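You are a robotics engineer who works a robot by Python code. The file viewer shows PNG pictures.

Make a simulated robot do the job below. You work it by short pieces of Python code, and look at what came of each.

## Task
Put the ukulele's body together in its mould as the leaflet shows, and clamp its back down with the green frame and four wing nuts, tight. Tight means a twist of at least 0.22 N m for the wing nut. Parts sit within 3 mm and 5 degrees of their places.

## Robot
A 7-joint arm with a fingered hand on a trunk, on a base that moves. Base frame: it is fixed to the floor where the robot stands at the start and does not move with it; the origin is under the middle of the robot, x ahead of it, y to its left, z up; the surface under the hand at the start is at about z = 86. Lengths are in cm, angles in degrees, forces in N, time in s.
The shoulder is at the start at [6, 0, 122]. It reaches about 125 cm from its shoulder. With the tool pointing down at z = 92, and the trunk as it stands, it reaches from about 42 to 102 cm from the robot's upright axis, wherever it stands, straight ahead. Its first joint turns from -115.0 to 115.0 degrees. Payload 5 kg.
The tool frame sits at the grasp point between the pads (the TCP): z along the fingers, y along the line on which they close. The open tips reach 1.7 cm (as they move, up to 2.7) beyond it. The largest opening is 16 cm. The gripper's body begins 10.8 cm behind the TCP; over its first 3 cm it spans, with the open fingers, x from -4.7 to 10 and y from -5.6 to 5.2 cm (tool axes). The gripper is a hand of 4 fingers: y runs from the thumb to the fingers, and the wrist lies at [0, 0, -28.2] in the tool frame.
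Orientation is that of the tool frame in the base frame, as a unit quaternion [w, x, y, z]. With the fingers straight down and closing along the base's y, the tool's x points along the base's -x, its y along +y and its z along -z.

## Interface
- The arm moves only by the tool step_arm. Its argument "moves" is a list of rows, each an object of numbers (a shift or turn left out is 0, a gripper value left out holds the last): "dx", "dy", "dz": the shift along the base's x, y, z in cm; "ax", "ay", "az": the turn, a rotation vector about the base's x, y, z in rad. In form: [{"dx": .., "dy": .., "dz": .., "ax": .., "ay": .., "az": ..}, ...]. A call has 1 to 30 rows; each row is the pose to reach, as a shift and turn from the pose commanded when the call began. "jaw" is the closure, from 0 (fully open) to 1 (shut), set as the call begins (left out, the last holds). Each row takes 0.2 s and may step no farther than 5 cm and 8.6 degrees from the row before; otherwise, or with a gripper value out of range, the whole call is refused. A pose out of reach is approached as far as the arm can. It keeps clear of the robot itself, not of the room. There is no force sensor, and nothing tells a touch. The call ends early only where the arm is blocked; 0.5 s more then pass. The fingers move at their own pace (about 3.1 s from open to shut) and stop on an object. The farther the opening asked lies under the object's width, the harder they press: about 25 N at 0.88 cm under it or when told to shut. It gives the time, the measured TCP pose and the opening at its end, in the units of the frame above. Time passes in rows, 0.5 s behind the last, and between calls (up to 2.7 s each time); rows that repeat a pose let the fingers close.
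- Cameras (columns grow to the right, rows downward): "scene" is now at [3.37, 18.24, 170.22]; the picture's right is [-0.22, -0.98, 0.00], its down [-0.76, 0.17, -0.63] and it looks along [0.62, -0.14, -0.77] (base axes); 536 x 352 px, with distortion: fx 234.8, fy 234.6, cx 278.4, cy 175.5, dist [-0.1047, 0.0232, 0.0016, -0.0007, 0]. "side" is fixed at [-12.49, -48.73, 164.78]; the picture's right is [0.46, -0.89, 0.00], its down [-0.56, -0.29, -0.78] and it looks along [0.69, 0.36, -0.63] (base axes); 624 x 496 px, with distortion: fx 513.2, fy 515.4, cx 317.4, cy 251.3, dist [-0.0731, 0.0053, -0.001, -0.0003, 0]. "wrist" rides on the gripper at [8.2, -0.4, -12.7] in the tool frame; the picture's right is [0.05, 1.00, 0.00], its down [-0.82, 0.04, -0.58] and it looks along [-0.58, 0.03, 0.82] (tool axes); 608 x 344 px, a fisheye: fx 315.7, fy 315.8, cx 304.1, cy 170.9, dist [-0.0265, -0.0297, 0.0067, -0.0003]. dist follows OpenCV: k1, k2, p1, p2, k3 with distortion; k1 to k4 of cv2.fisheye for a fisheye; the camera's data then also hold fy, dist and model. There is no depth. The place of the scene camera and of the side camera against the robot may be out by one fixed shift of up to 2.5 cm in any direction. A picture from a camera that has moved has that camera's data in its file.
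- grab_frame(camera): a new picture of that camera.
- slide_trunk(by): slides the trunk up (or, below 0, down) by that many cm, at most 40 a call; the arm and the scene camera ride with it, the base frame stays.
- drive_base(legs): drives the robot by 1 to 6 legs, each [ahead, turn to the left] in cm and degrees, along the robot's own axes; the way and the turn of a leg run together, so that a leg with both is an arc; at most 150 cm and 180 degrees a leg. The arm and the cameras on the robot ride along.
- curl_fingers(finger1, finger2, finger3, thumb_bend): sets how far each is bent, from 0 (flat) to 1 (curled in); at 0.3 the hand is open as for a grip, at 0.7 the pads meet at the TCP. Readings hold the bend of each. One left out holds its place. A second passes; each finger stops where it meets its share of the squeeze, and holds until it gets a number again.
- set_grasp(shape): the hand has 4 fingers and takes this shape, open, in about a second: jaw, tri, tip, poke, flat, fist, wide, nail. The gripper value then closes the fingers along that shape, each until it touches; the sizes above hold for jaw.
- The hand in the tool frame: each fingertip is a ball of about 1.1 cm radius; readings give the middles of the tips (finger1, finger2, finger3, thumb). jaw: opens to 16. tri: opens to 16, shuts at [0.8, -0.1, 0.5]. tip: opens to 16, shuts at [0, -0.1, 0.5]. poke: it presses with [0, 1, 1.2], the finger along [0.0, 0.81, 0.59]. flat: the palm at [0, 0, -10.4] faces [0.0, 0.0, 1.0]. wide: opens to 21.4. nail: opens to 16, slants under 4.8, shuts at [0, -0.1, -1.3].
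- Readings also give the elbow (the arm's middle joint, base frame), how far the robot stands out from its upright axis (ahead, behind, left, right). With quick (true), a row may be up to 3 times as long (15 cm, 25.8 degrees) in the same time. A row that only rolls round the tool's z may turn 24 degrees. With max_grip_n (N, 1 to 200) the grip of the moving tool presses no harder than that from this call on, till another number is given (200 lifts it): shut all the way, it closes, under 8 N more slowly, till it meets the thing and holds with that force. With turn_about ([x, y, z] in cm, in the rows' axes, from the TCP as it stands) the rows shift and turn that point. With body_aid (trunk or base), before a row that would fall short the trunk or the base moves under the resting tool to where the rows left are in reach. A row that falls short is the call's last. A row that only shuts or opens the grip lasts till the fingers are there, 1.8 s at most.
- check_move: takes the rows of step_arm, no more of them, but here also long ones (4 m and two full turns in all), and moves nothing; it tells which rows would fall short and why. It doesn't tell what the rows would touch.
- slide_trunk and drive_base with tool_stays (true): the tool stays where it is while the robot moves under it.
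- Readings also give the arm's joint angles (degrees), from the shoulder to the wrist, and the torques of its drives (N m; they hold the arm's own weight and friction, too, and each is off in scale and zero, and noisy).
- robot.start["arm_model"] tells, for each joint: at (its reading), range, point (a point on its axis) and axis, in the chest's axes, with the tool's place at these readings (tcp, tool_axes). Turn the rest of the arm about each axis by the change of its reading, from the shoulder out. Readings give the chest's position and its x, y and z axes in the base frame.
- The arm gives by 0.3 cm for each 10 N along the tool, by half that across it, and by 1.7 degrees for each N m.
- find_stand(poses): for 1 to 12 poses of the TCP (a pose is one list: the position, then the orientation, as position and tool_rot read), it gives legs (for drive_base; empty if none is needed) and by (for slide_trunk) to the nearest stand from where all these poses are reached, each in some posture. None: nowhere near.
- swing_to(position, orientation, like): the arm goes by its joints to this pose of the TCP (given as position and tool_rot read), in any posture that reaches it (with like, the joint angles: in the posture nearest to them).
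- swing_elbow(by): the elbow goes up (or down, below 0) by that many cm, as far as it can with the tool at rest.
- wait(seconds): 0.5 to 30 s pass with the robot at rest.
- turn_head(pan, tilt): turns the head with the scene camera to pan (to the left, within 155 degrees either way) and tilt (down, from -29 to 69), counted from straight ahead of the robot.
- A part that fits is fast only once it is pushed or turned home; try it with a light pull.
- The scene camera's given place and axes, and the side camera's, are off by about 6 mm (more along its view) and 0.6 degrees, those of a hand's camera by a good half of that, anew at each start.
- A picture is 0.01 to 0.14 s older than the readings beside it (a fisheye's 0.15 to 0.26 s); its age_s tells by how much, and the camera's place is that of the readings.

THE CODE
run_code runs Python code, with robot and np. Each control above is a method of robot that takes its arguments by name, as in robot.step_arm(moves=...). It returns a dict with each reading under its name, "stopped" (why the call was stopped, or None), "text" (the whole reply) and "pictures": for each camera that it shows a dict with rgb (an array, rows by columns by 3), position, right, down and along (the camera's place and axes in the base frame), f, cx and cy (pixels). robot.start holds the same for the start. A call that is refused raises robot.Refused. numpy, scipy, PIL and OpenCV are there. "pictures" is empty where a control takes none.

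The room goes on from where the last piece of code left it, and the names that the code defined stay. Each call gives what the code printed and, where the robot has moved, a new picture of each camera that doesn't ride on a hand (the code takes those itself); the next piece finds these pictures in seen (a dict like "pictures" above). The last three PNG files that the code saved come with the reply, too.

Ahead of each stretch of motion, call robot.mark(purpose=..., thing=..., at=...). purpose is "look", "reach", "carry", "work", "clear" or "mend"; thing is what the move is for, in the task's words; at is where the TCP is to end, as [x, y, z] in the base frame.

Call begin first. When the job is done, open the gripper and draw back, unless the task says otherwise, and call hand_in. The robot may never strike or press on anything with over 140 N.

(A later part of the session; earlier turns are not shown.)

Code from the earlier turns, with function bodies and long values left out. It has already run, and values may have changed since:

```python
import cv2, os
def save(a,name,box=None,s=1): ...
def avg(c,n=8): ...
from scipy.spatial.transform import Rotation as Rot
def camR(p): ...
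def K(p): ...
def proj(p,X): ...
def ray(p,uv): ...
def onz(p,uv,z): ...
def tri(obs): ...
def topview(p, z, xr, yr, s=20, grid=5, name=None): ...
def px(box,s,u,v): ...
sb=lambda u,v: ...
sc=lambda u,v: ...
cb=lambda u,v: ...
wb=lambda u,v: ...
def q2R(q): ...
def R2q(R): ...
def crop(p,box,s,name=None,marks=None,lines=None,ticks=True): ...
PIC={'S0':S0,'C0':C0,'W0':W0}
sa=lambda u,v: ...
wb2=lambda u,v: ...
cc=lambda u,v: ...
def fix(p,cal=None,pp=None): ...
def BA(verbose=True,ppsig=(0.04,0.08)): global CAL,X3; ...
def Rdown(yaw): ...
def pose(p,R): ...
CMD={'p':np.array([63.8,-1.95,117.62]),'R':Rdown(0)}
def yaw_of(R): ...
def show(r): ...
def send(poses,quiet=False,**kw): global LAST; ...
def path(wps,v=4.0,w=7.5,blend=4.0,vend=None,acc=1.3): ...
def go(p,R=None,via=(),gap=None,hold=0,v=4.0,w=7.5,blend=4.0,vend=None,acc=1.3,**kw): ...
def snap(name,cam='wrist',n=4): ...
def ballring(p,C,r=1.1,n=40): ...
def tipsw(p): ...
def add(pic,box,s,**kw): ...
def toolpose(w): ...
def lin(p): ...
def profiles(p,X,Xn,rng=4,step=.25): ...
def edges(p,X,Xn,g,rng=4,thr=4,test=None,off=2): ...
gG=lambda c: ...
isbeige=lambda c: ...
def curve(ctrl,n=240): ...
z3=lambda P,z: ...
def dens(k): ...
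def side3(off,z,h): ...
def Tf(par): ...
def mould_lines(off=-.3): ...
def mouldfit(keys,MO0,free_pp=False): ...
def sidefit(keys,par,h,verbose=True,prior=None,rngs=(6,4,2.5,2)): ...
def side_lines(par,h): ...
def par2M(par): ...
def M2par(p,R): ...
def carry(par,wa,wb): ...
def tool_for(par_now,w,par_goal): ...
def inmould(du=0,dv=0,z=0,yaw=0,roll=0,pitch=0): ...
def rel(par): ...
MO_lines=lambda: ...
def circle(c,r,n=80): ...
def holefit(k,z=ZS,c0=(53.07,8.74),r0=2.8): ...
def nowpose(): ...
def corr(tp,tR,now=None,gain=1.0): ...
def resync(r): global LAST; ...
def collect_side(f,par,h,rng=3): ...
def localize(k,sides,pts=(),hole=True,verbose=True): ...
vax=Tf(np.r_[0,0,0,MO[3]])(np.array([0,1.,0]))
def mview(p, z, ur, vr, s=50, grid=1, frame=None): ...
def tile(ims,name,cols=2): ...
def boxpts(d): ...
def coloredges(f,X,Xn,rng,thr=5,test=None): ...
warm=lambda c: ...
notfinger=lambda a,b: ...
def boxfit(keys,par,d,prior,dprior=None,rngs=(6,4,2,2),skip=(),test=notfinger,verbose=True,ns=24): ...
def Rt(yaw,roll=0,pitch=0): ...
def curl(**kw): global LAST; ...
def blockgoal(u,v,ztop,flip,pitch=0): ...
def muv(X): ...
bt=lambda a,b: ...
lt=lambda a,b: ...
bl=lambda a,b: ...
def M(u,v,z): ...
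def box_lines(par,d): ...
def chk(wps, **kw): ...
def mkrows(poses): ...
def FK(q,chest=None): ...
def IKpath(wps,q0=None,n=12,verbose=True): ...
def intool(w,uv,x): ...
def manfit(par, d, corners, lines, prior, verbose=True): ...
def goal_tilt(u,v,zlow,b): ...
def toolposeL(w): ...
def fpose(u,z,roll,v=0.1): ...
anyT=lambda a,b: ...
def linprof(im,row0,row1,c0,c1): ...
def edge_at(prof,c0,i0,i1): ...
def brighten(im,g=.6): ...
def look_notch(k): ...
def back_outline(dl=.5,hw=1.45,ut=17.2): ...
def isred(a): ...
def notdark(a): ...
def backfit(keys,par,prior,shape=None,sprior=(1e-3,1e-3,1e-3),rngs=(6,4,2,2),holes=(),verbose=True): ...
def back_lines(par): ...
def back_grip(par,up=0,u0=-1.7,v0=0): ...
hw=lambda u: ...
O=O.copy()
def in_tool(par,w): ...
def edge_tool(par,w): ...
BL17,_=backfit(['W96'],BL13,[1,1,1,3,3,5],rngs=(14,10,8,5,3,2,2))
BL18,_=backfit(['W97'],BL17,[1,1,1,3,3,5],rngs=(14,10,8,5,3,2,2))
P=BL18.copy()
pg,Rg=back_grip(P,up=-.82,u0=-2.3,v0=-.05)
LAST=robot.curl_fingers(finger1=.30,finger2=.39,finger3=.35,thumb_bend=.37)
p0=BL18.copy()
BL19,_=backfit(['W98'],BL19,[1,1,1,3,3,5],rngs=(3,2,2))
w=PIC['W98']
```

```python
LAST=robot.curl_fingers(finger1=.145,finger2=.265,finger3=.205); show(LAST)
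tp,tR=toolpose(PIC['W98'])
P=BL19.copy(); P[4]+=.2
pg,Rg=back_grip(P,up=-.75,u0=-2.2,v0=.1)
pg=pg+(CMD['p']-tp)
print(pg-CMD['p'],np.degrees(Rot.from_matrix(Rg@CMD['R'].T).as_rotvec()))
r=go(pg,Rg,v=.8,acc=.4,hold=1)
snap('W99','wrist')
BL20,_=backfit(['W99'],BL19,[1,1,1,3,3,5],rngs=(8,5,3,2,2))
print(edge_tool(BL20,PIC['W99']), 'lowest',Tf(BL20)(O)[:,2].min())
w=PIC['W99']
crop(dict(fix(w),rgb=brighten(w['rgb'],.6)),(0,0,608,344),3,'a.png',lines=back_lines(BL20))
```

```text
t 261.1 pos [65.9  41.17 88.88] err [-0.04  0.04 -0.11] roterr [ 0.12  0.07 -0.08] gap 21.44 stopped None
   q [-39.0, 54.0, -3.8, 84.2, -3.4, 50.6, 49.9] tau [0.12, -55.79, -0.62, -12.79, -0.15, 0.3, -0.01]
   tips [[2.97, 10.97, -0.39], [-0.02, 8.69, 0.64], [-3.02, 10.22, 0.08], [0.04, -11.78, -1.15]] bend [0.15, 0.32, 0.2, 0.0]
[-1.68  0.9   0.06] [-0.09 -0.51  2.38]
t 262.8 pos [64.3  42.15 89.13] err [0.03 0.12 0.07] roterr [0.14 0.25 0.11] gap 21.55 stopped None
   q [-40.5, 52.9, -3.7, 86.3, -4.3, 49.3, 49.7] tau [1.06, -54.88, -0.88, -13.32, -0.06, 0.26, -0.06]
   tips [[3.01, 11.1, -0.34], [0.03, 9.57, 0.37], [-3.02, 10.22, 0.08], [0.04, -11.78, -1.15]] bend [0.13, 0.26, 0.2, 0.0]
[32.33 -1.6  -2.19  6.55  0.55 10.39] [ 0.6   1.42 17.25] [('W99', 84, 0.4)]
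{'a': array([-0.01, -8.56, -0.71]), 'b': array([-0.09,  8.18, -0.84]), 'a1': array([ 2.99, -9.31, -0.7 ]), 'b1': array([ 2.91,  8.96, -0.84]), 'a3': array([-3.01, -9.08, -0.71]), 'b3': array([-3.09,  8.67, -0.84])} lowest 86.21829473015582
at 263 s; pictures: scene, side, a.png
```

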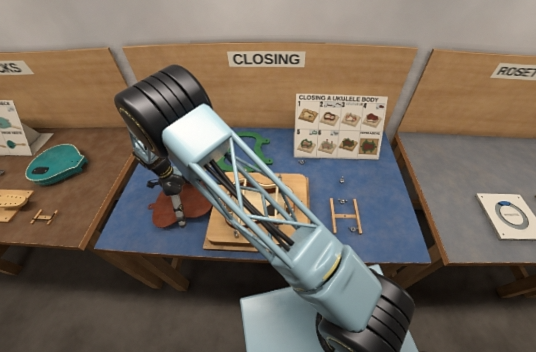

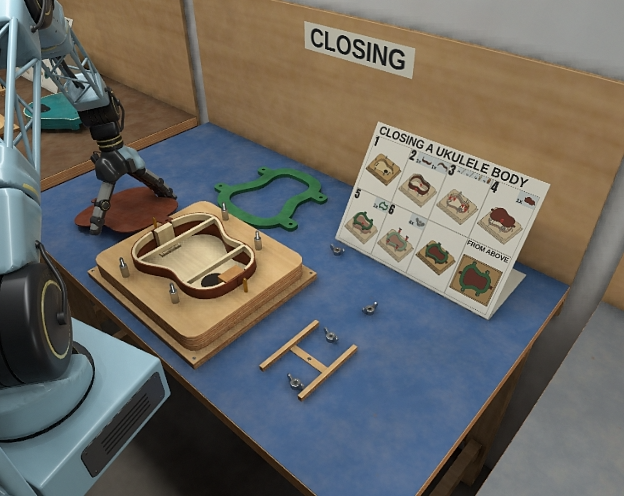

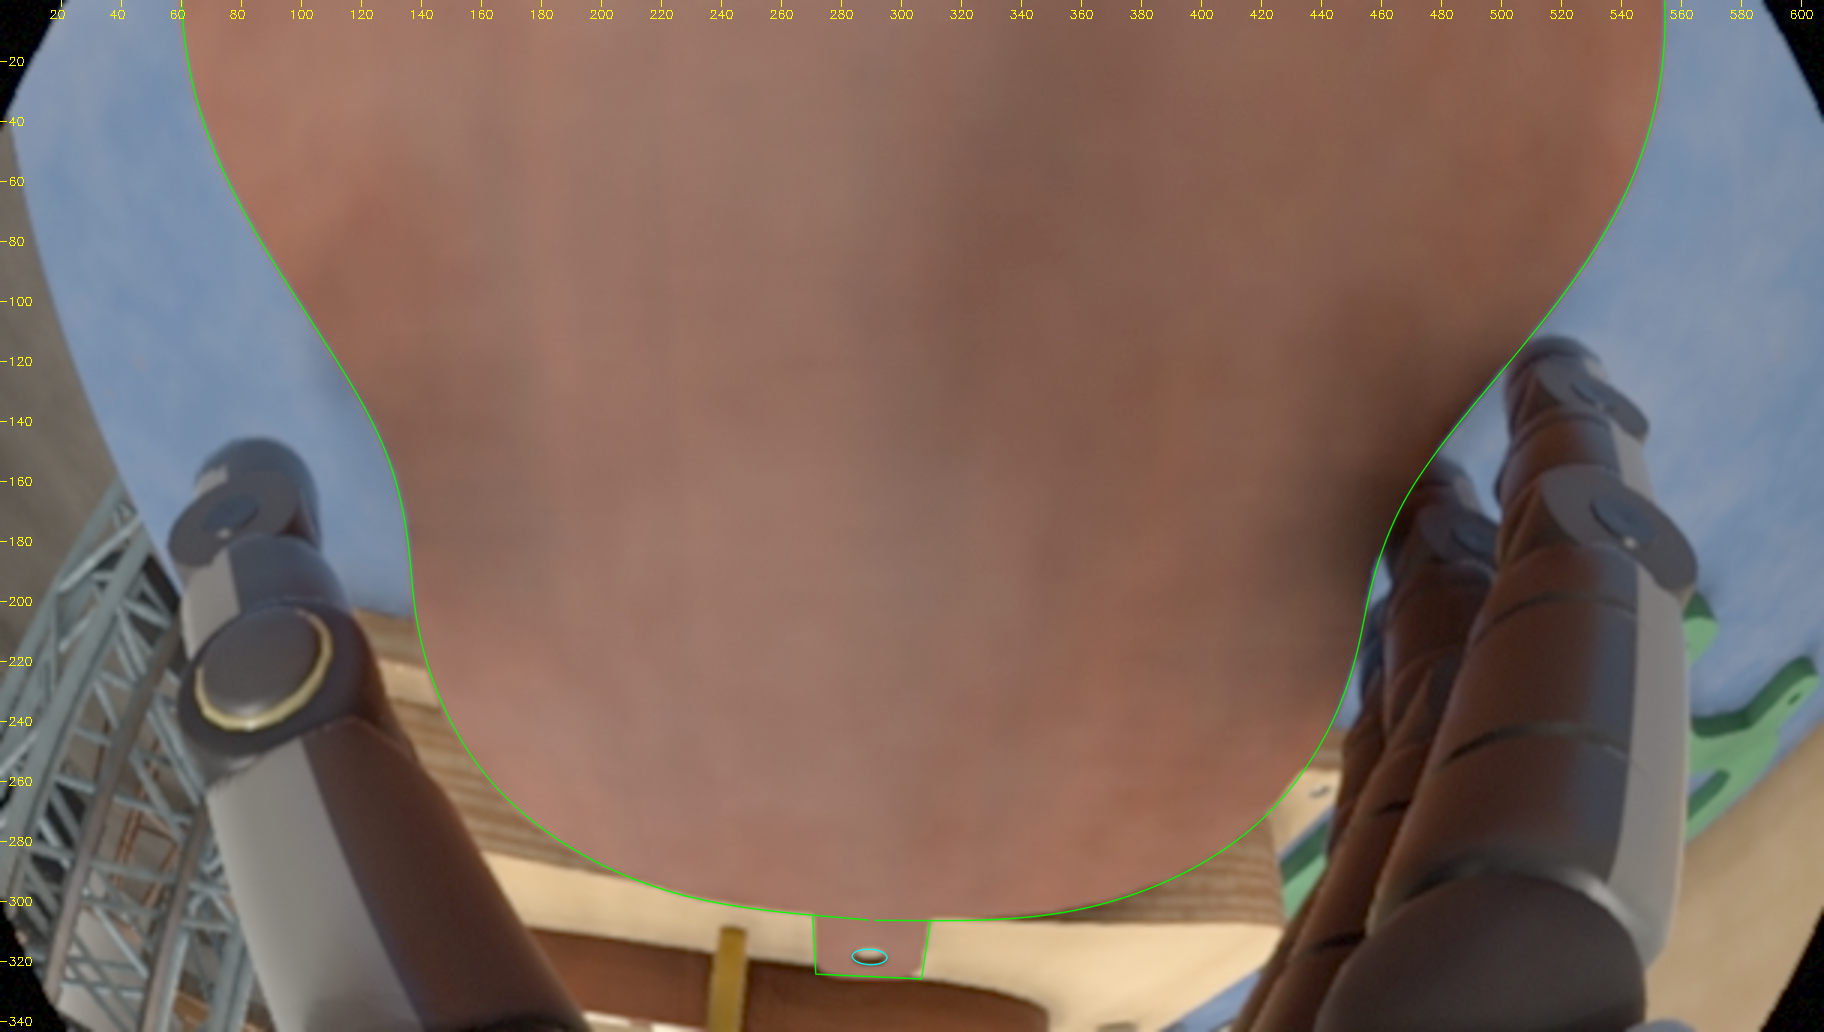

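```python
pg=CMD['p']+CMD['R']@np.array([0,-.15,.25])
r=go(pg,None,v=.5,acc=.3)
LAST=robot.curl_fingers(thumb_bend=.36); show(LAST)
r=send([(CMD['p'],CMD['R'])]*3)
snap('W100','wrist')
BL21,_=backfit(['W100'],BL20,[1,1,1,3,3,5],rngs=(12,8,5,3,2,2))
print(edge_tool(BL21,PIC['W100']), 'lowest',Tf(BL21)(O)[:,2].min())
w=PIC['W100']
crop(dict(fix(w),rgb=brighten(w['rgb'],.6)),(0,0,608,344),3,'a.png',lines=back_lines(BL21))
```

```text
t 263.5 pos [64.19 42.07 88.8 ] err [ 0.08  0.07 -0.02] roterr [0.14 0.25 0.11] gap 21.55 stopped None
   q [-40.6, 53.0, -3.7, 86.5, -4.3, 48.9, 49.8] tau [0.79, -55.81, -0.82, -12.27, -0.09, 0.46, -0.06]
   tips [[3.01, 11.1, -0.34], [0.03, 9.57, 0.37], [-3.02, 10.22, 0.08], [0.04, -11.78, -1.15]] bend [0.13, 0.26, 0.2, 0.0]
t 264.8 pos [64.18 42.06 88.81] err [ 0.07  0.06 -0.01] roterr [0.14 0.25 0.11] gap 20.28 stopped None
   q [-40.6, 53.0, -3.7, 86.5, -4.3, 48.9, 49.8] tau [0.68, -54.12, -0.36, -12.17, -0.15, 0.17, 0.09]
   tips [[3.01, 11.1, -0.34], [0.03, 9.57, 0.37], [-3.02, 10.22, 0.08], [0.04, -10.49, -0.31]] bend [0.13, 0.26, 0.2, 0.14]
t 265.5 pos [64.17 42.06 88.81] err [ 0.06  0.06 -0.01] roterr [0.14 0.25 0.11] gap 20.11 stopped None
   q [-40.5, 53.0, -3.7, 86.5, -4.3, 48.9, 49.8] tau [-0.11, -55.01, 0.57, -12.69, -0.28, 0.19, 0.18]
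   tips [[3.01, 11.1, -0.34], [0.03, 9.57, 0.37], [-3.02, 10.22, 0.08], [0.04, -10.31, -0.26]] bend [0.13, 0.26, 0.2, 0.15]
[32.38 -1.57 -2.04  6.18  0.23 10.37] [ 0.6   1.42 17.25] [('W100', 67, 0.44)]
{'a': array([ 0.02, -8.58, -0.98]), 'b': array([-0.11,  8.15, -1.17]), 'a1': array([ 3.03, -9.33, -0.97]), 'b1': array([ 2.88,  8.95, -1.18]), 'a3': array([-2.98, -9.11, -0.98]), 'b3': array([-3.12,  8.63, -1.18])} lowest 86.37155389730688
at 266 s; pictures: scene, side, a.png
```

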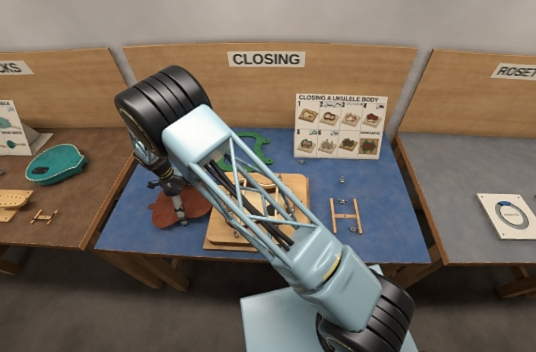

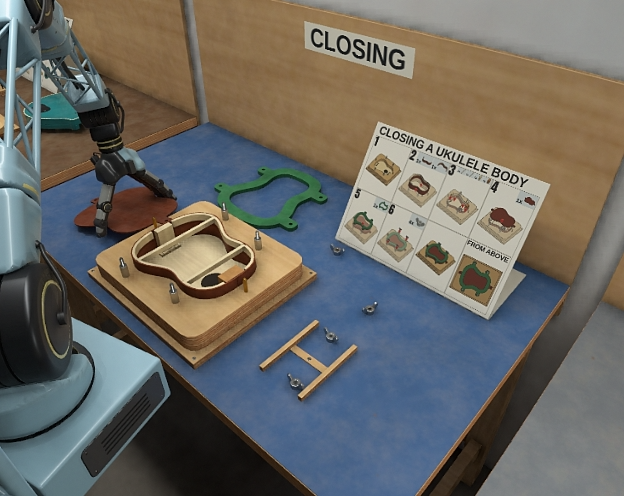

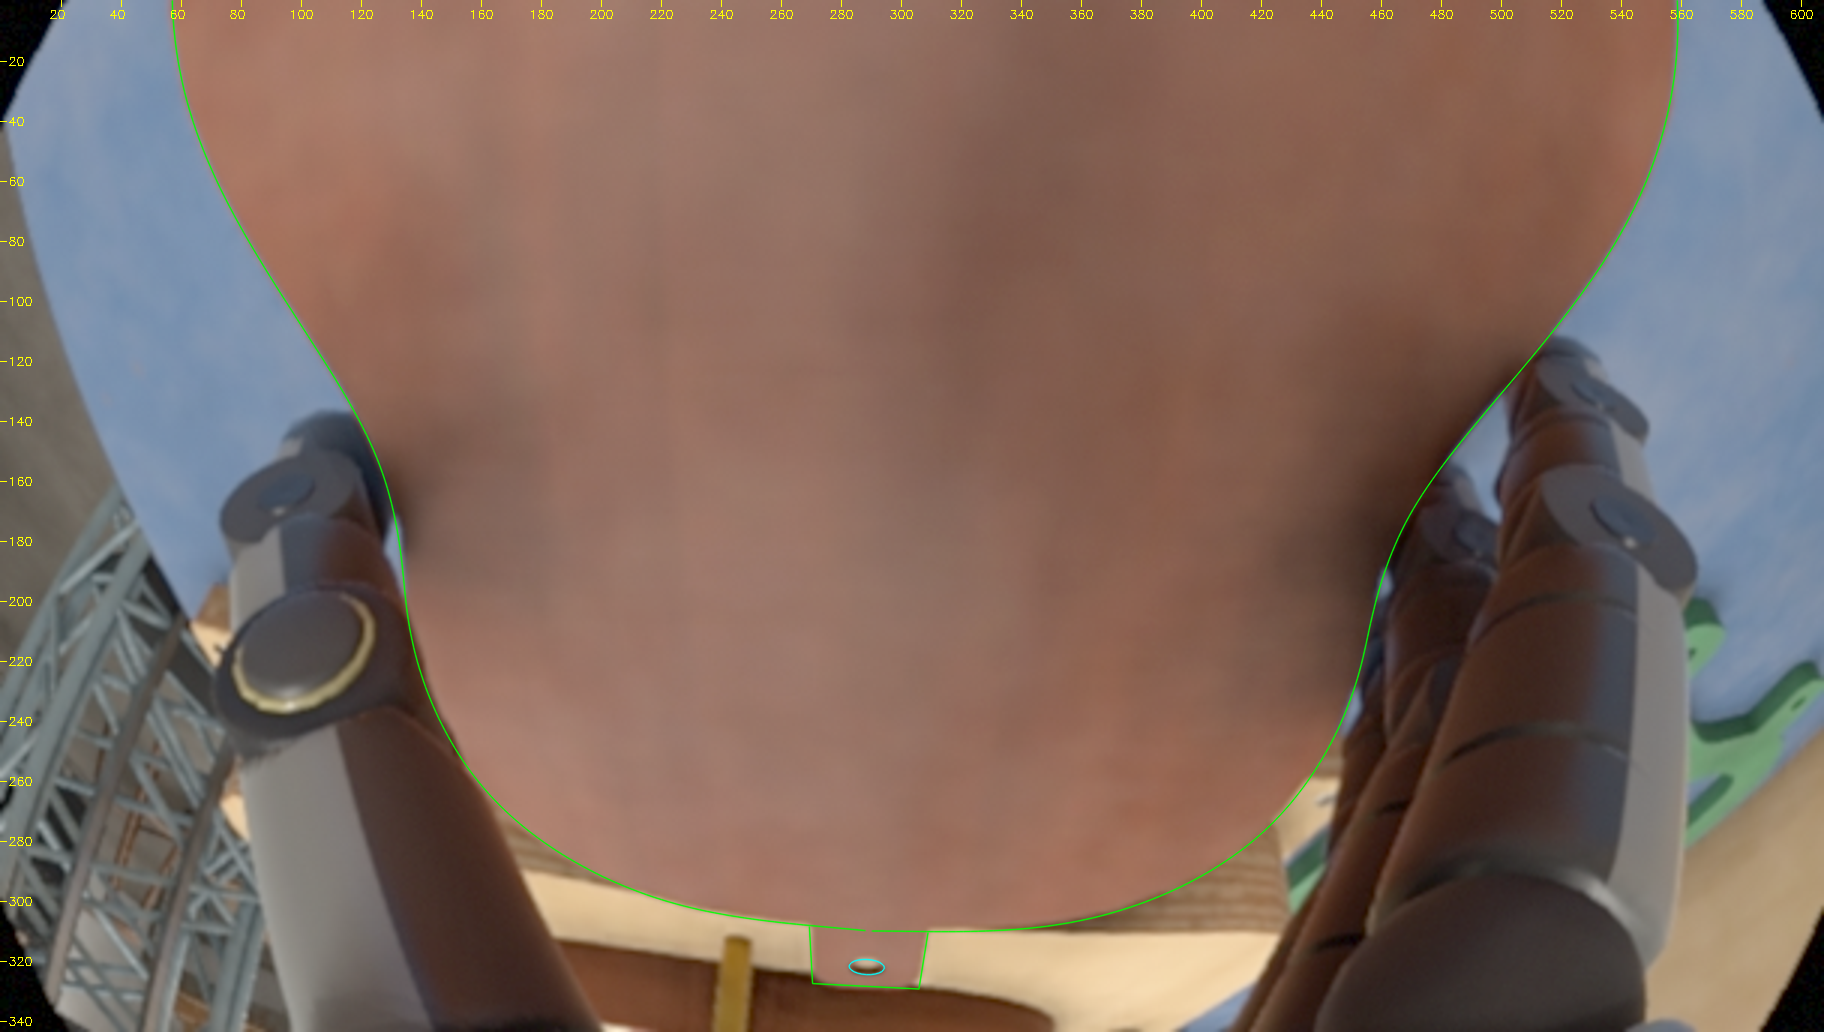

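```python
LAST=robot.wait(seconds=1.5); show(LAST)
```

```text
t 267.0 pos [64.18 42.06 88.81] err [ 0.07  0.06 -0.01] roterr [0.14 0.25 0.11] gap 20.11 stopped None
   q [-40.5, 53.0, -3.7, 86.5, -4.3, 48.9, 49.8] tau [0.44, -55.04, -0.64, -11.89, -0.09, 0.1, -0.03]
   tips [[3.01, 11.1, -0.34], [0.03, 9.57, 0.37], [-3.02, 10.22, 0.08], [0.04, -10.31, -0.26]] bend [0.13, 0.26, 0.2, 0.15]
at 267 s; pictures: scene, side
```

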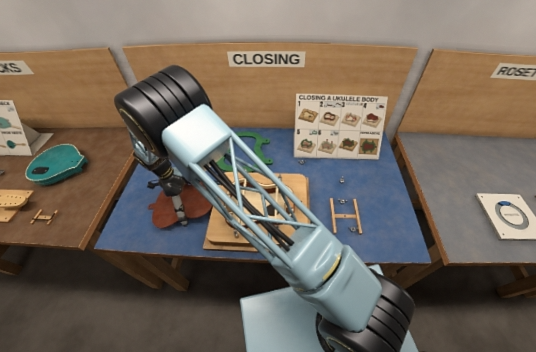

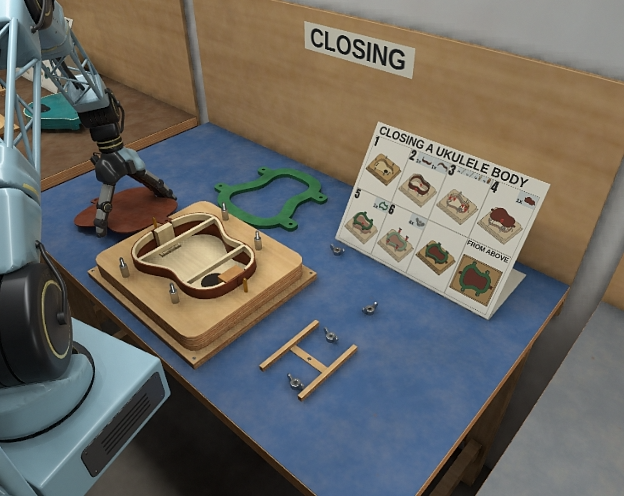

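```python
LAST=robot.curl_fingers(thumb_bend=.29); show(LAST); print(LAST['text'])
snap('W101','wrist')
BL22,_=backfit(['W101'],BL21,[1,1,1,3,3,5],rngs=(12,8,5,3,2,2))
print(edge_tool(BL22,PIC['W101']), 'lowest',Tf(BL22)(O)[:,2].min())
w=PIC['W101']
crop(dict(fix(w),rgb=brighten(w['rgb'],.6)),(0,0,608,344),3,'a.png',lines=back_lines(BL22))
```

```text
t 268.1 pos [64.12 42.2  88.95] err [0.01 0.2  0.13] roterr [0.14 0.25 0.11] gap 19.9 stopped None
   q [-40.6, 52.9, -3.6, 86.5, -4.3, 49.1, 49.8] tau [0.86, -51.75, -2.04, -11.51, -0.38, -0.02, 0.13]
   tips [[3.02, 11.52, -0.65], [0.05, 9.77, 0.25], [-2.98, 10.46, -0.12], [-0.03, -9.53, 0.36]] bend [0.1, 0.24, 0.19, 0.22]
t: 268.1
position: [64.12, 42.2, 88.95]
tool_rot: [0.051, 0.753, 0.652, -0.075]
finger_gap: 19.9
shape: fingers
bend: [0.1, 0.24, 0.19, 0.22]
fingertips: [[3.02, 11.52, -0.65], [0.05, 9.77, 0.25], [-2.98, 10.46, -0.12], [-0.03, -9.53, 0.36]]
joint angles: [-40.6, 52.9, -3.6, 86.5, -4.3, 49.1, 49.8]
joint torques: [0.86, -51.75, -2.04, -11.51, -0.38, -0.02, 0.13]
elbow: [38.44, 27.35, 148.98]
trunk travel left (down, up): [-57.5, 41.5]
robot x, y, heading: [0.16, -0.38, 0.4]
stands out: [77.6, 31.0, 55.0, 35.0]
chest position: [0.14, -0.04, 122.17]
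chest axes: [[1.0, 0.0053, 0.0002], [-0.0053, 1.0, -0.0002], [-0.0002, 0.0002, 1.0]]
head pan, tilt: [-12.6, 50.7]
[32.45 -1.94 -2.09  6.11 -0.93 10.38] [ 0.6   1.42 17.25] [('W101', 69, 0.45)]
{'a': array([ 0.03, -8.1 , -0.64]), 'b': array([-0.15,  8.62, -1.22]), 'a1': array([ 3.03, -8.84, -0.62]), 'b1': array([ 2.84,  9.43, -1.24]), 'a3': array([-2.97, -8.64, -0.63]), 'b3': array([-3.16,  9.09, -1.23])} lowest 86.31977886571285
at 268 s; pictures: scene, side, a.png
```

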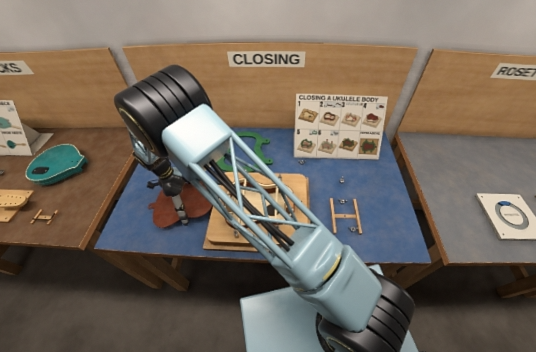

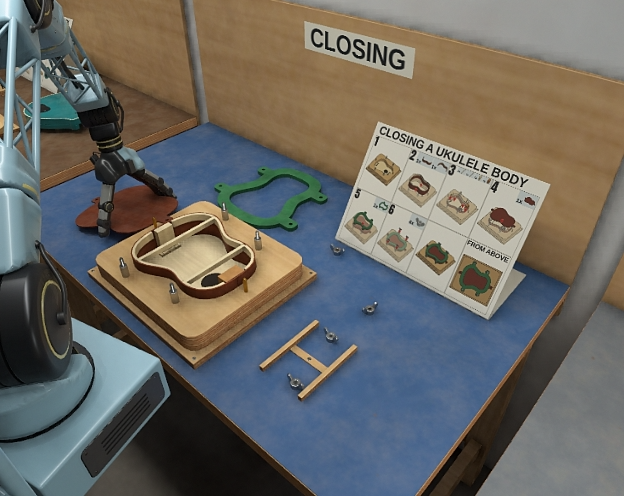

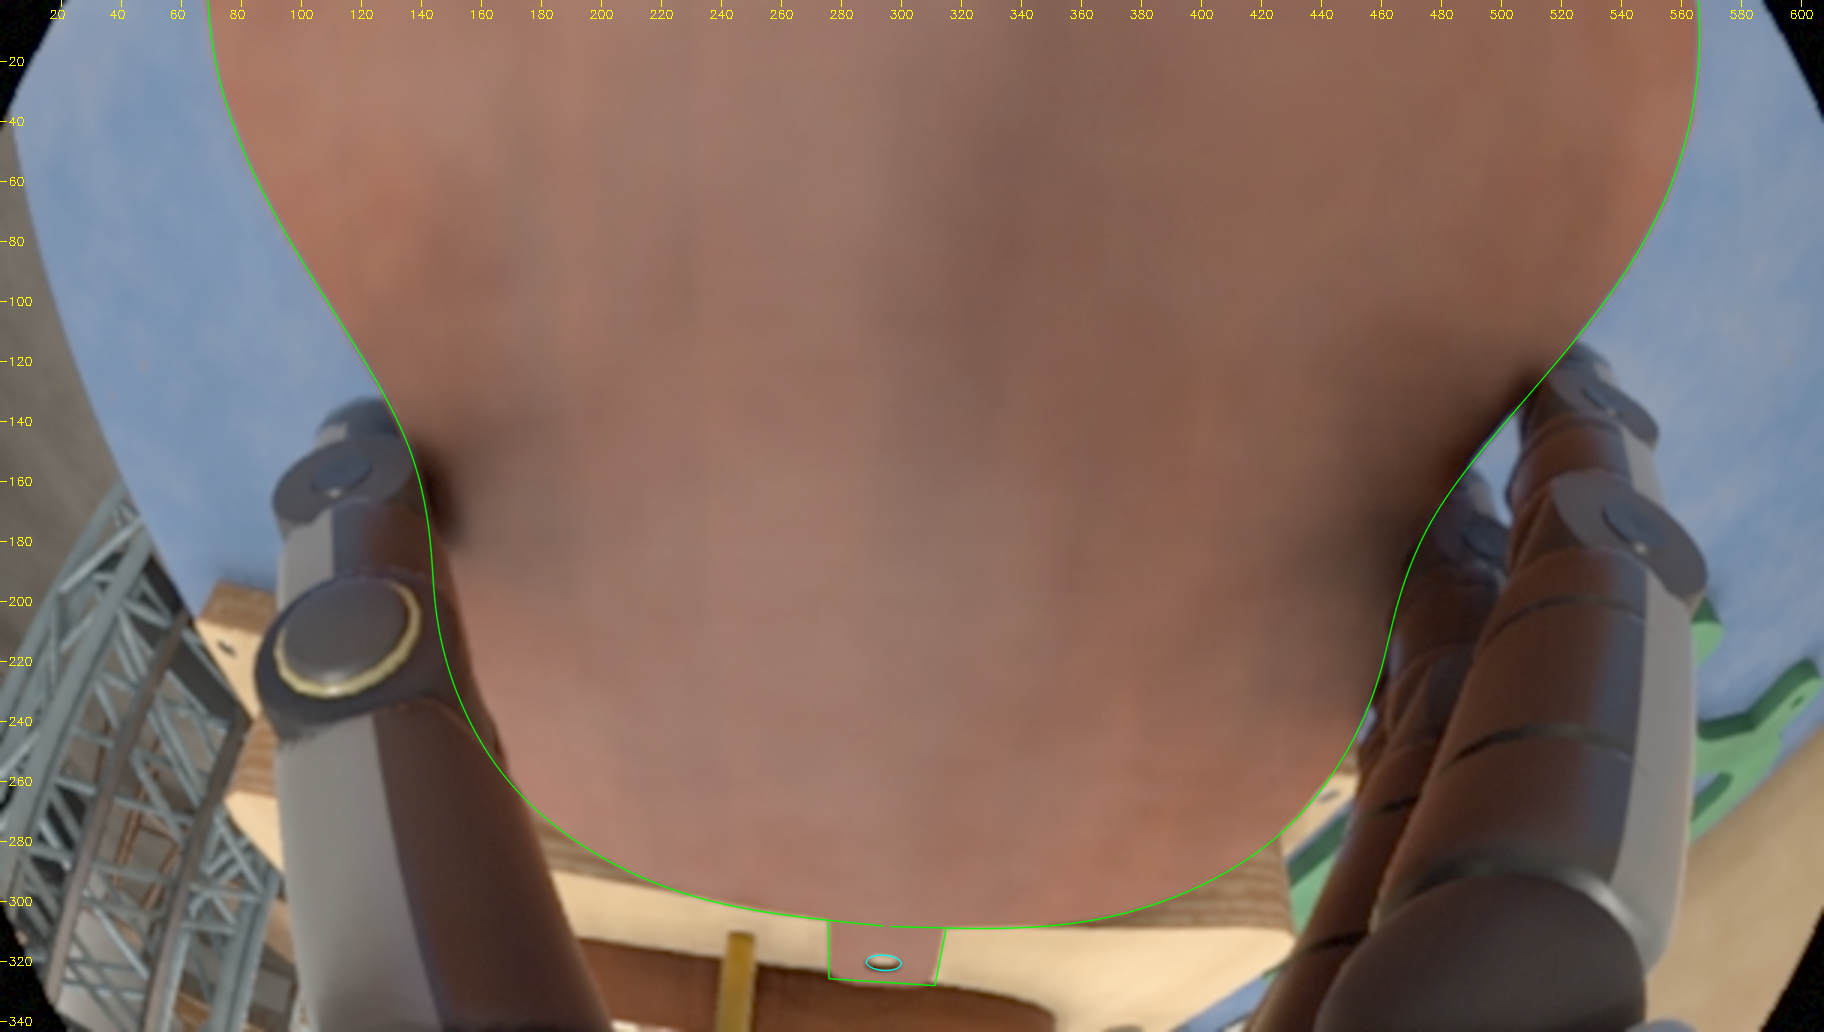

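```python
LAST=robot.curl_fingers(finger2=.295); show(LAST)
robot.mark(purpose='carry',thing='back',at=[float(x) for x in M(-2.3,0,93.4)])
r=go(CMD['p']+[0,0,2.0],None,v=.7,acc=.3,hold=2)
snap('W102','wrist'); snap('S102','side')
p0=carry(BL22,PIC['W101'],PIC['W102']); p0[5]+=2
BL23,_=backfit(['W102','S102'],p0,[1,1,1,3,3,5],rngs=(14,10,8,5,3,2,2))
BL23,_=backfit(['W102'],BL23,[1,1,1,3,3,5],rngs=(3,2,2))
print(edge_tool(BL23,PIC['W102']), 'lowest',Tf(BL23)(O)[:,2].min())
w=PIC['W102']
crop(dict(fix(w),rgb=brighten(w['rgb'],.6)),(0,0,608,344),2,'a.png',lines=back_lines(BL23))
crop(fix(PIC['S102']),(60,150,210,250),8,'b.png',lines=back_lines(BL23))
```

```text
t 269.0 pos [64.16 42.18 88.98] err [0.05 0.18 0.16] roterr [-0.02  0.26  0.11] gap 19.51 stopped None
   q [-40.6, 52.9, -3.7, 86.4, -4.3, 49.2, 49.7] tau [0.86, -50.34, -1.08, -10.41, -0.26, 0.02, 0.01]
   tips [[2.98, 11.08, -0.44], [-0.03, 9.74, 0.27], [-2.97, 10.39, -0.06], [-0.04, -9.68, 0.28]] bend [0.13, 0.26, 0.19, 0.22]
t 271.1 pos [64.06 42.05 90.87] err [-0.05  0.05  0.05] roterr [ 0.23  0.48 -0.  ] gap 18.24 stopped None
   q [-40.5, 51.4, -3.6, 86.6, -4.2, 50.7, 49.5] tau [0.42, -52.57, -0.29, -12.19, -0.37, 0.07, 0.05]
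   tips [[2.98, 11.08, -0.44], [-0.01, 8.55, 0.86], [-2.97, 10.39, -0.06], [0.02, -8.33, 0.86]] bend [0.14, 0.32, 0.2, 0.24]
[32.14 -1.18 -1.83  4.44 -6.23 10.71] [ 0.6   1.42 17.25] [('W102', 83, 0.65), ('S102', 74, 0.37)]
[32.16 -1.09 -1.82  4.81 -7.01 10.53] [ 0.6   1.42 17.25] [('W102', 81, 0.57)]
{'a': array([ 0.48, -8.96,  1.96]), 'b': array([-0.06,  7.61, -0.35]), 'a1': array([ 3.5 , -9.63,  2.08]), 'b1': array([ 2.92,  8.47, -0.46]), 'a3': array([-2.51, -9.56,  2.03]), 'b3': array([-3.07,  8.01, -0.43])} lowest 86.45292949097238
at 271 s; pictures: scene, side, a.png, b.png
```

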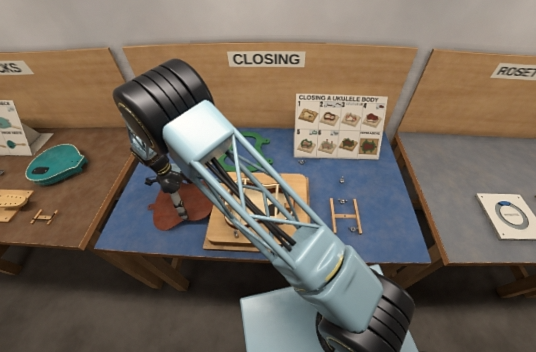

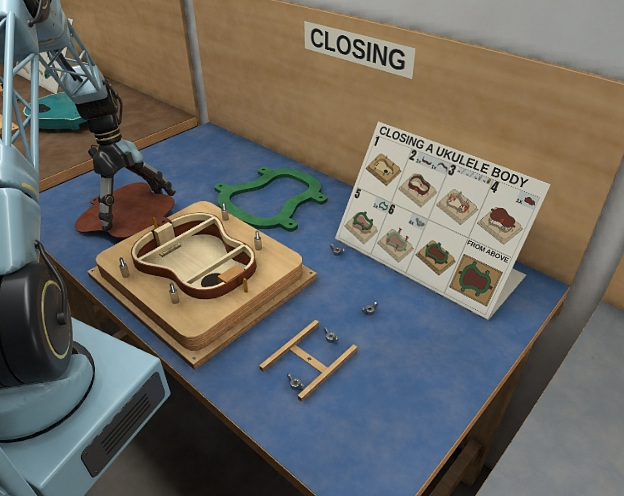

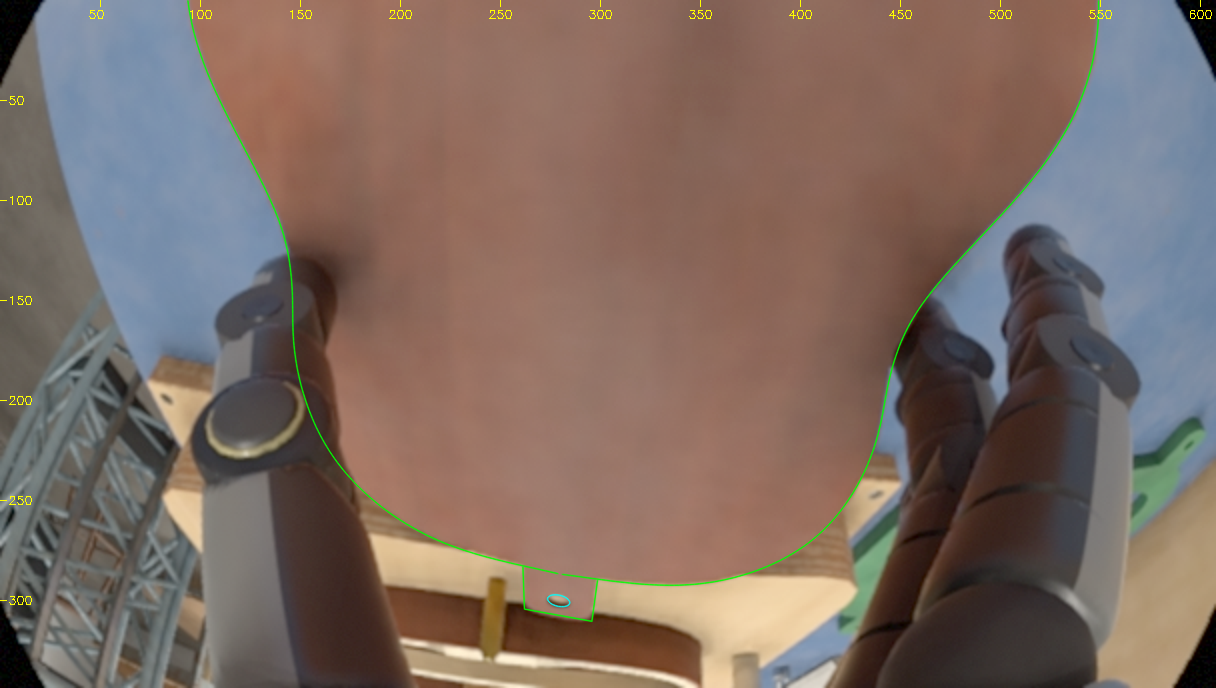

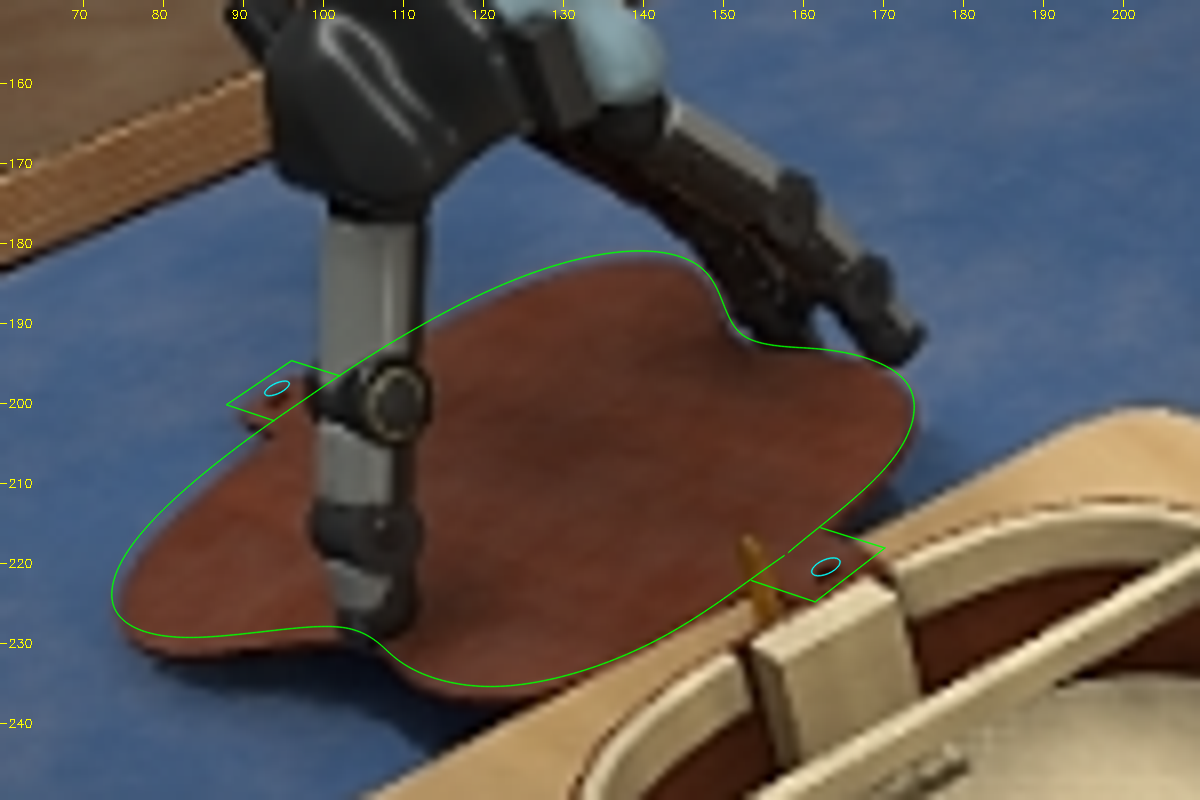

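```python
ks=[k for k in PIC if k.startswith('W') and k[1:].isdigit() and 70<=int(k[1:])<=84]
for k in ks:
    w=PIC[k]; tp,tR=toolpose(w); print(k,np.round(muv(tp),2),round(tp[2],2),np.round(tR[:,0],2),np.round(tR[:,2],2),w['tips'].round(1).tolist())
ims=[]
for k in ks:
    im=brighten(PIC[k]['rgb'],.7).copy(); cv2.putText(im,k,(40,30),0,.8,(255,255,0),2); ims.append(im)
tile(ims,'a.png',cols=3)
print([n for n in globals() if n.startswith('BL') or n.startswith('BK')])
```

```text
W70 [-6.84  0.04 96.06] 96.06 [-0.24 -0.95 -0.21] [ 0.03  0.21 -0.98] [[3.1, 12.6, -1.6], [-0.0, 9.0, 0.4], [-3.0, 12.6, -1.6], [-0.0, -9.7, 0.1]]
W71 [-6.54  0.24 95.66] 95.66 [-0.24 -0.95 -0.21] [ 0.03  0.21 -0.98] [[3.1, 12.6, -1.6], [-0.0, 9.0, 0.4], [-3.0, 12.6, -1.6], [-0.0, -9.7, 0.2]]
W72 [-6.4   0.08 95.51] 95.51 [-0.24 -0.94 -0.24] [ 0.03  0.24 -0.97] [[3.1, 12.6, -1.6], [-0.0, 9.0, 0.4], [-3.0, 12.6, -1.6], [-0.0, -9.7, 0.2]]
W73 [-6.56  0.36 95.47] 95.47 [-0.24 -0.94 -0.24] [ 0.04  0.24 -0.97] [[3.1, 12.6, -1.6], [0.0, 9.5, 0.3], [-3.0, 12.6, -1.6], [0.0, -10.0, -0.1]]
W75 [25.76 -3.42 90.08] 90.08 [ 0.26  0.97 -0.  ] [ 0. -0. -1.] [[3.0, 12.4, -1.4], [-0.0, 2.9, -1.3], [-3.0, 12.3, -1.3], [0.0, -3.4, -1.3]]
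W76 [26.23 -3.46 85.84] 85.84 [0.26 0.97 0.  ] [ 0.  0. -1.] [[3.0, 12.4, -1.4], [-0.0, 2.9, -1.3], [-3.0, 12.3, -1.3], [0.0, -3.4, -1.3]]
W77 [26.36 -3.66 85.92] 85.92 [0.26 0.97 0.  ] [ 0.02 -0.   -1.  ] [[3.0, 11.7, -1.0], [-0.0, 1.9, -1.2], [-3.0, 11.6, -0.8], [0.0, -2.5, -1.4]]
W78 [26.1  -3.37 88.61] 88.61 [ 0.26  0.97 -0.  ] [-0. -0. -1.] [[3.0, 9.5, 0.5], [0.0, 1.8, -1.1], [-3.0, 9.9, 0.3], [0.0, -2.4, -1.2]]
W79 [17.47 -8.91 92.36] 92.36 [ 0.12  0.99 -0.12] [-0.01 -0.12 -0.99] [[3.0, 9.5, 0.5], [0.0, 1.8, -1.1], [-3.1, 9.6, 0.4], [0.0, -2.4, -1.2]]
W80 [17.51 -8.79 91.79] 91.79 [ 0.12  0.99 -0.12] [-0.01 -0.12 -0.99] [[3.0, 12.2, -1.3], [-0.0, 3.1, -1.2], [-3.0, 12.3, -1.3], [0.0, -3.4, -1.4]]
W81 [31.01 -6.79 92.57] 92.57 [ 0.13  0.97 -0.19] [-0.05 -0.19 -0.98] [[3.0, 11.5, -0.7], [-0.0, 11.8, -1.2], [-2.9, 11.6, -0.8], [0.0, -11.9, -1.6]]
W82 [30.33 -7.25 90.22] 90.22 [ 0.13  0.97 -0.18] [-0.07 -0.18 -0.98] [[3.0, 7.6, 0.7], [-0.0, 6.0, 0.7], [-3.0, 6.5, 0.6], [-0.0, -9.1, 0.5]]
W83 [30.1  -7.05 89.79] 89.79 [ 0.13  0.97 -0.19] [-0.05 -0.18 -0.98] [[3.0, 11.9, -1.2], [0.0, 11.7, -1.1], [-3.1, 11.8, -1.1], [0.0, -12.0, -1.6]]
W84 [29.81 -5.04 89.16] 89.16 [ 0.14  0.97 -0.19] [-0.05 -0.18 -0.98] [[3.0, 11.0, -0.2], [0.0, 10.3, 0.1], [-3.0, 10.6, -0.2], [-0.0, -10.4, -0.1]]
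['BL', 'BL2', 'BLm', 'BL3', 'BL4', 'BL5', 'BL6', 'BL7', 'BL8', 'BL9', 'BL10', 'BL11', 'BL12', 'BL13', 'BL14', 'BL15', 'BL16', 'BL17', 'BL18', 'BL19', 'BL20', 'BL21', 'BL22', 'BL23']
at 271 s; pictures: a.png
```

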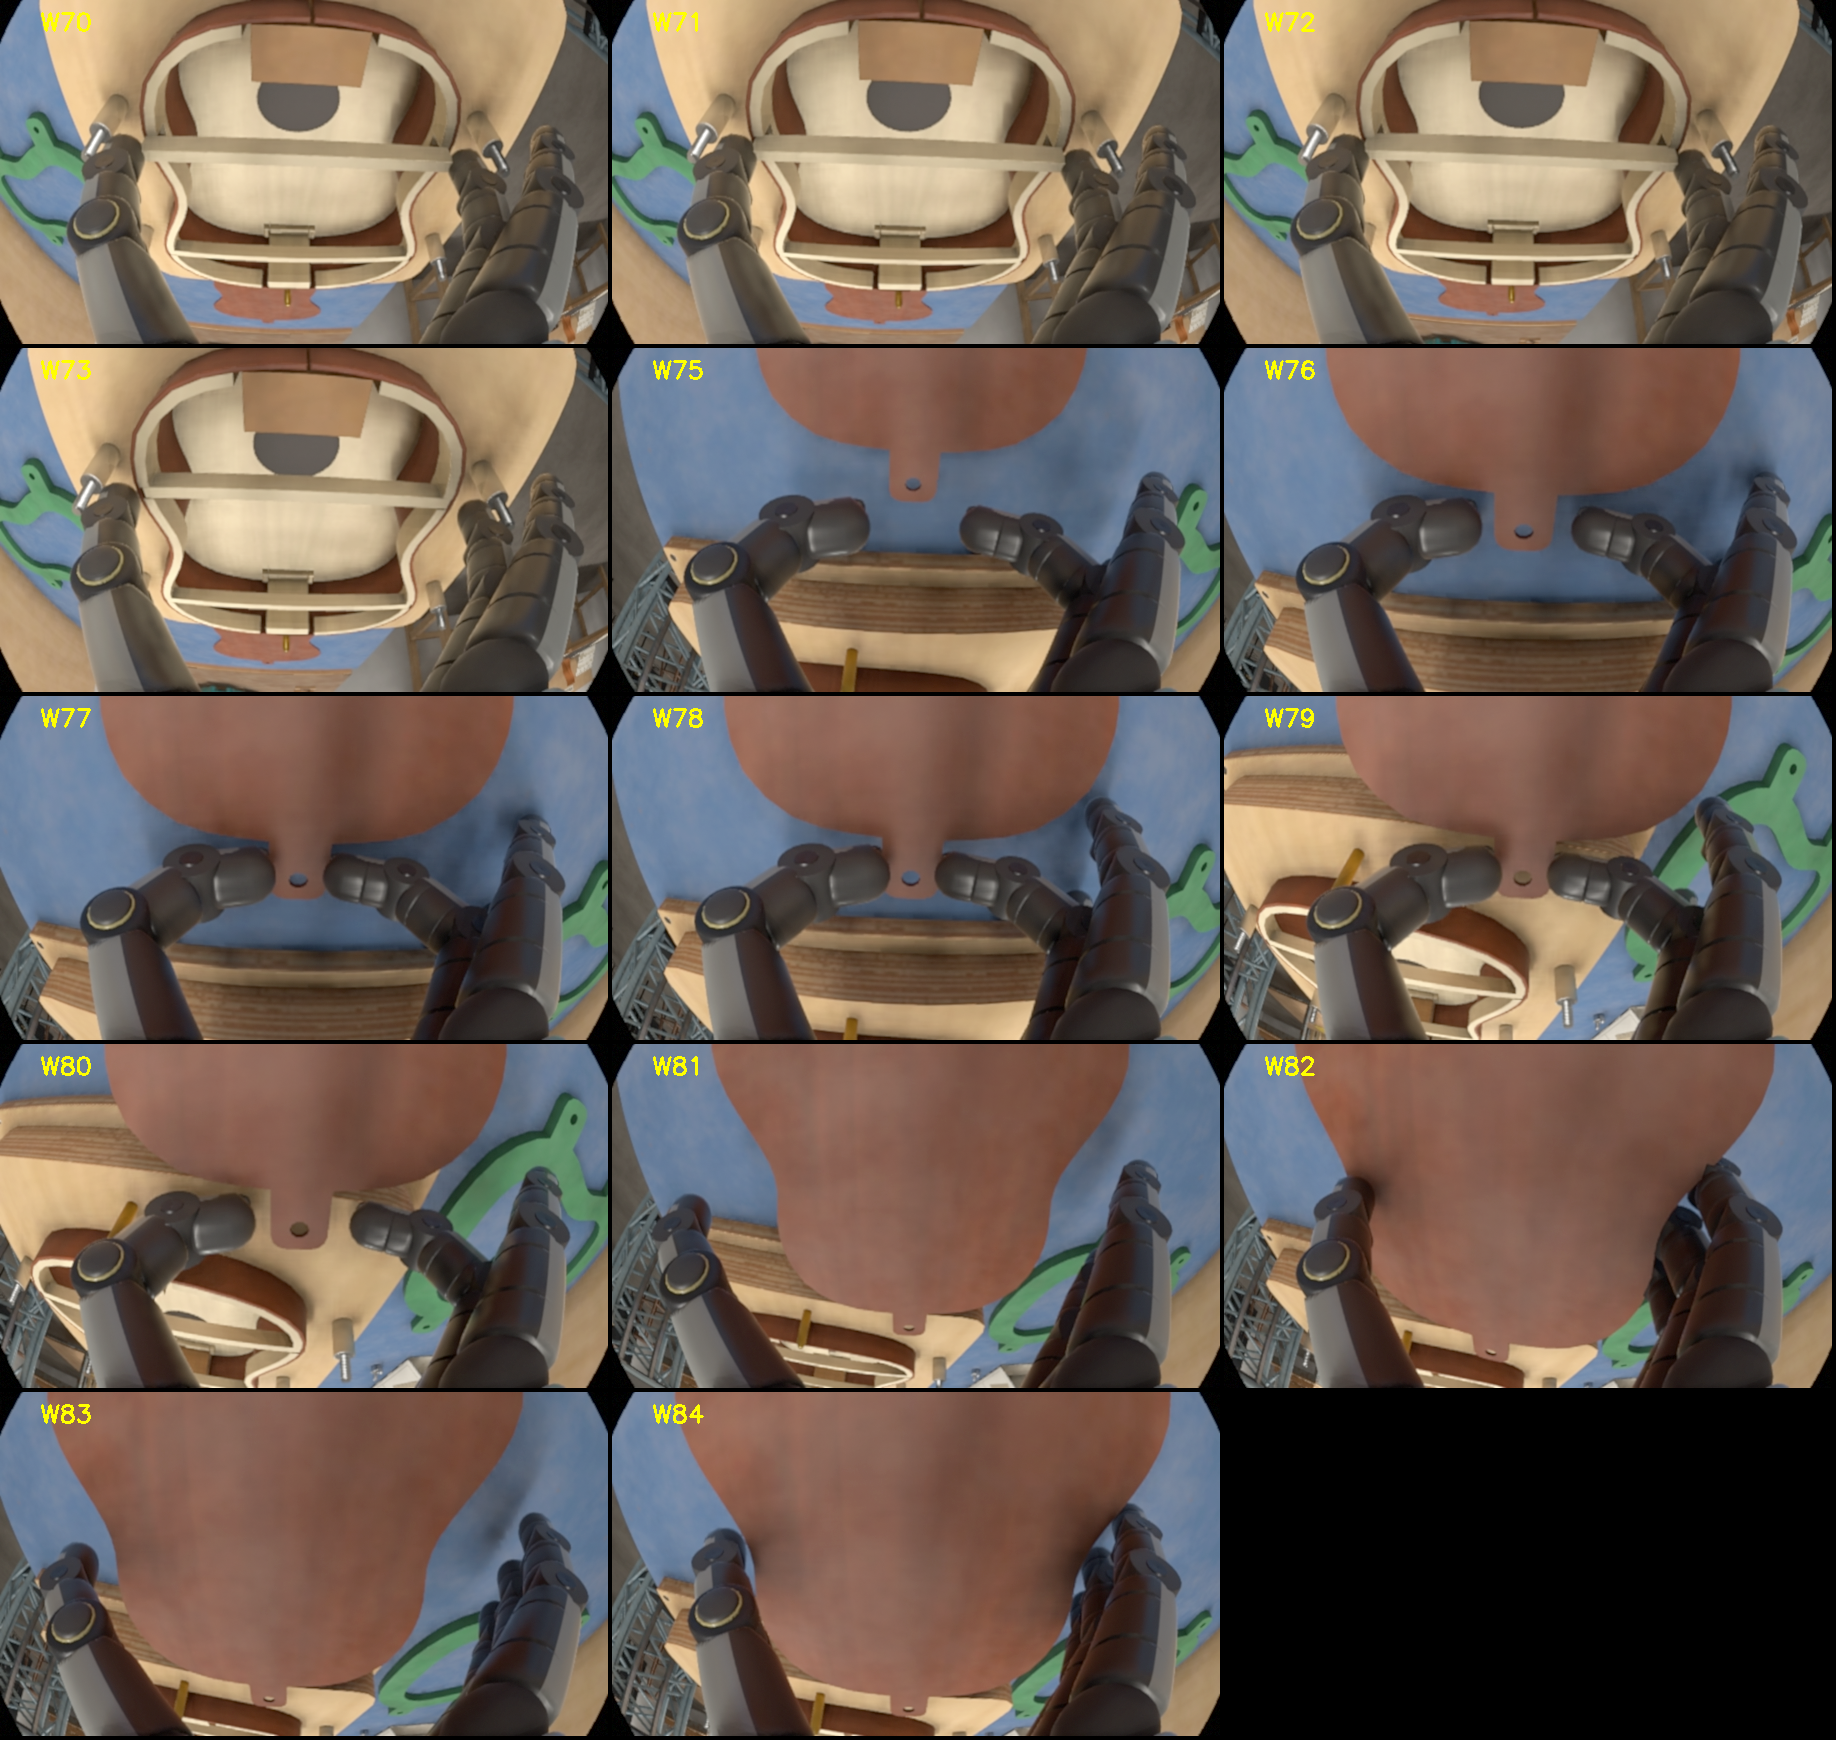

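```python
robot.mark(purpose='mend',thing='back',at=[float(x) for x in CMD['p']-3.7*vax-[0,0,1.7]])
LAST=robot.curl_fingers(finger1=.08,finger2=.14,finger3=.1,thumb_bend=.12); show(LAST)
snap('W103','wrist'); snap('S103','side')
p0=BL23.copy(); p0[4]=0; p0[2]=89.65
BL24,_=backfit(['W103','S103'],p0,[1,1,.3,3,5,1],rngs=(14,10,8,5,3,2,2))
print(edge_tool(BL24,PIC['W103']), 'lowest',Tf(BL24)(O)[:,2].min())
for u in (-17.25,-16.03,-14.6,17.25): print(u,muv(Tf(BL24)(np.array([u,0,0.]))).round(2))
w=PIC['W103']
crop(dict(fix(w),rgb=brighten(w['rgb'],.6)),(0,0,608,344),2,'a.png',lines=back_lines(BL24))
crop(fix(PIC['S103']),(60,150,210,250),8,'b.png',lines=back_lines(BL24))
```

```text
t 272.4 pos [64.14 42.03 90.9 ] err [0.03 0.03 0.08] roterr [0.14 0.25 0.11] gap 19.64 stopped None
   q [-40.6, 51.4, -3.7, 86.7, -4.3, 50.4, 49.6] tau [0.82, -55.77, -0.43, -13.57, -0.14, 0.08, -0.08]
   tips [[2.93, 11.78, -0.88], [0.0, 10.94, -0.17], [-3.0, 11.61, -0.73], [0.04, -9.04, 0.46]] bend [0.08, 0.16, 0.1, 0.28]
[32.11 -1.13 -1.93  4.73 -4.85 10.64] [ 0.6   1.42 17.25] [('W103', 89, 0.46), ('S103', 127, 0.36)]
{'a': array([ 0.4 , -8.97,  1.65]), 'b': array([-0.17,  7.68,  0.06]), 'a1': array([ 3.43, -9.63,  1.73]), 'b1': array([ 2.8 ,  8.55, -0.  ]), 'a3': array([-2.58, -9.57,  1.69]), 'b3': array([-3.19,  8.08, -0.  ])} lowest 86.36926542526824
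-17.25 [15.21 -2.53 93.03]
-16.03 [16.41 -2.43 92.8 ]
-14.6 [17.81 -2.31 92.54]
17.25 [49.    0.27 86.66]
at 272 s; pictures: scene, side, a.png, b.png
```

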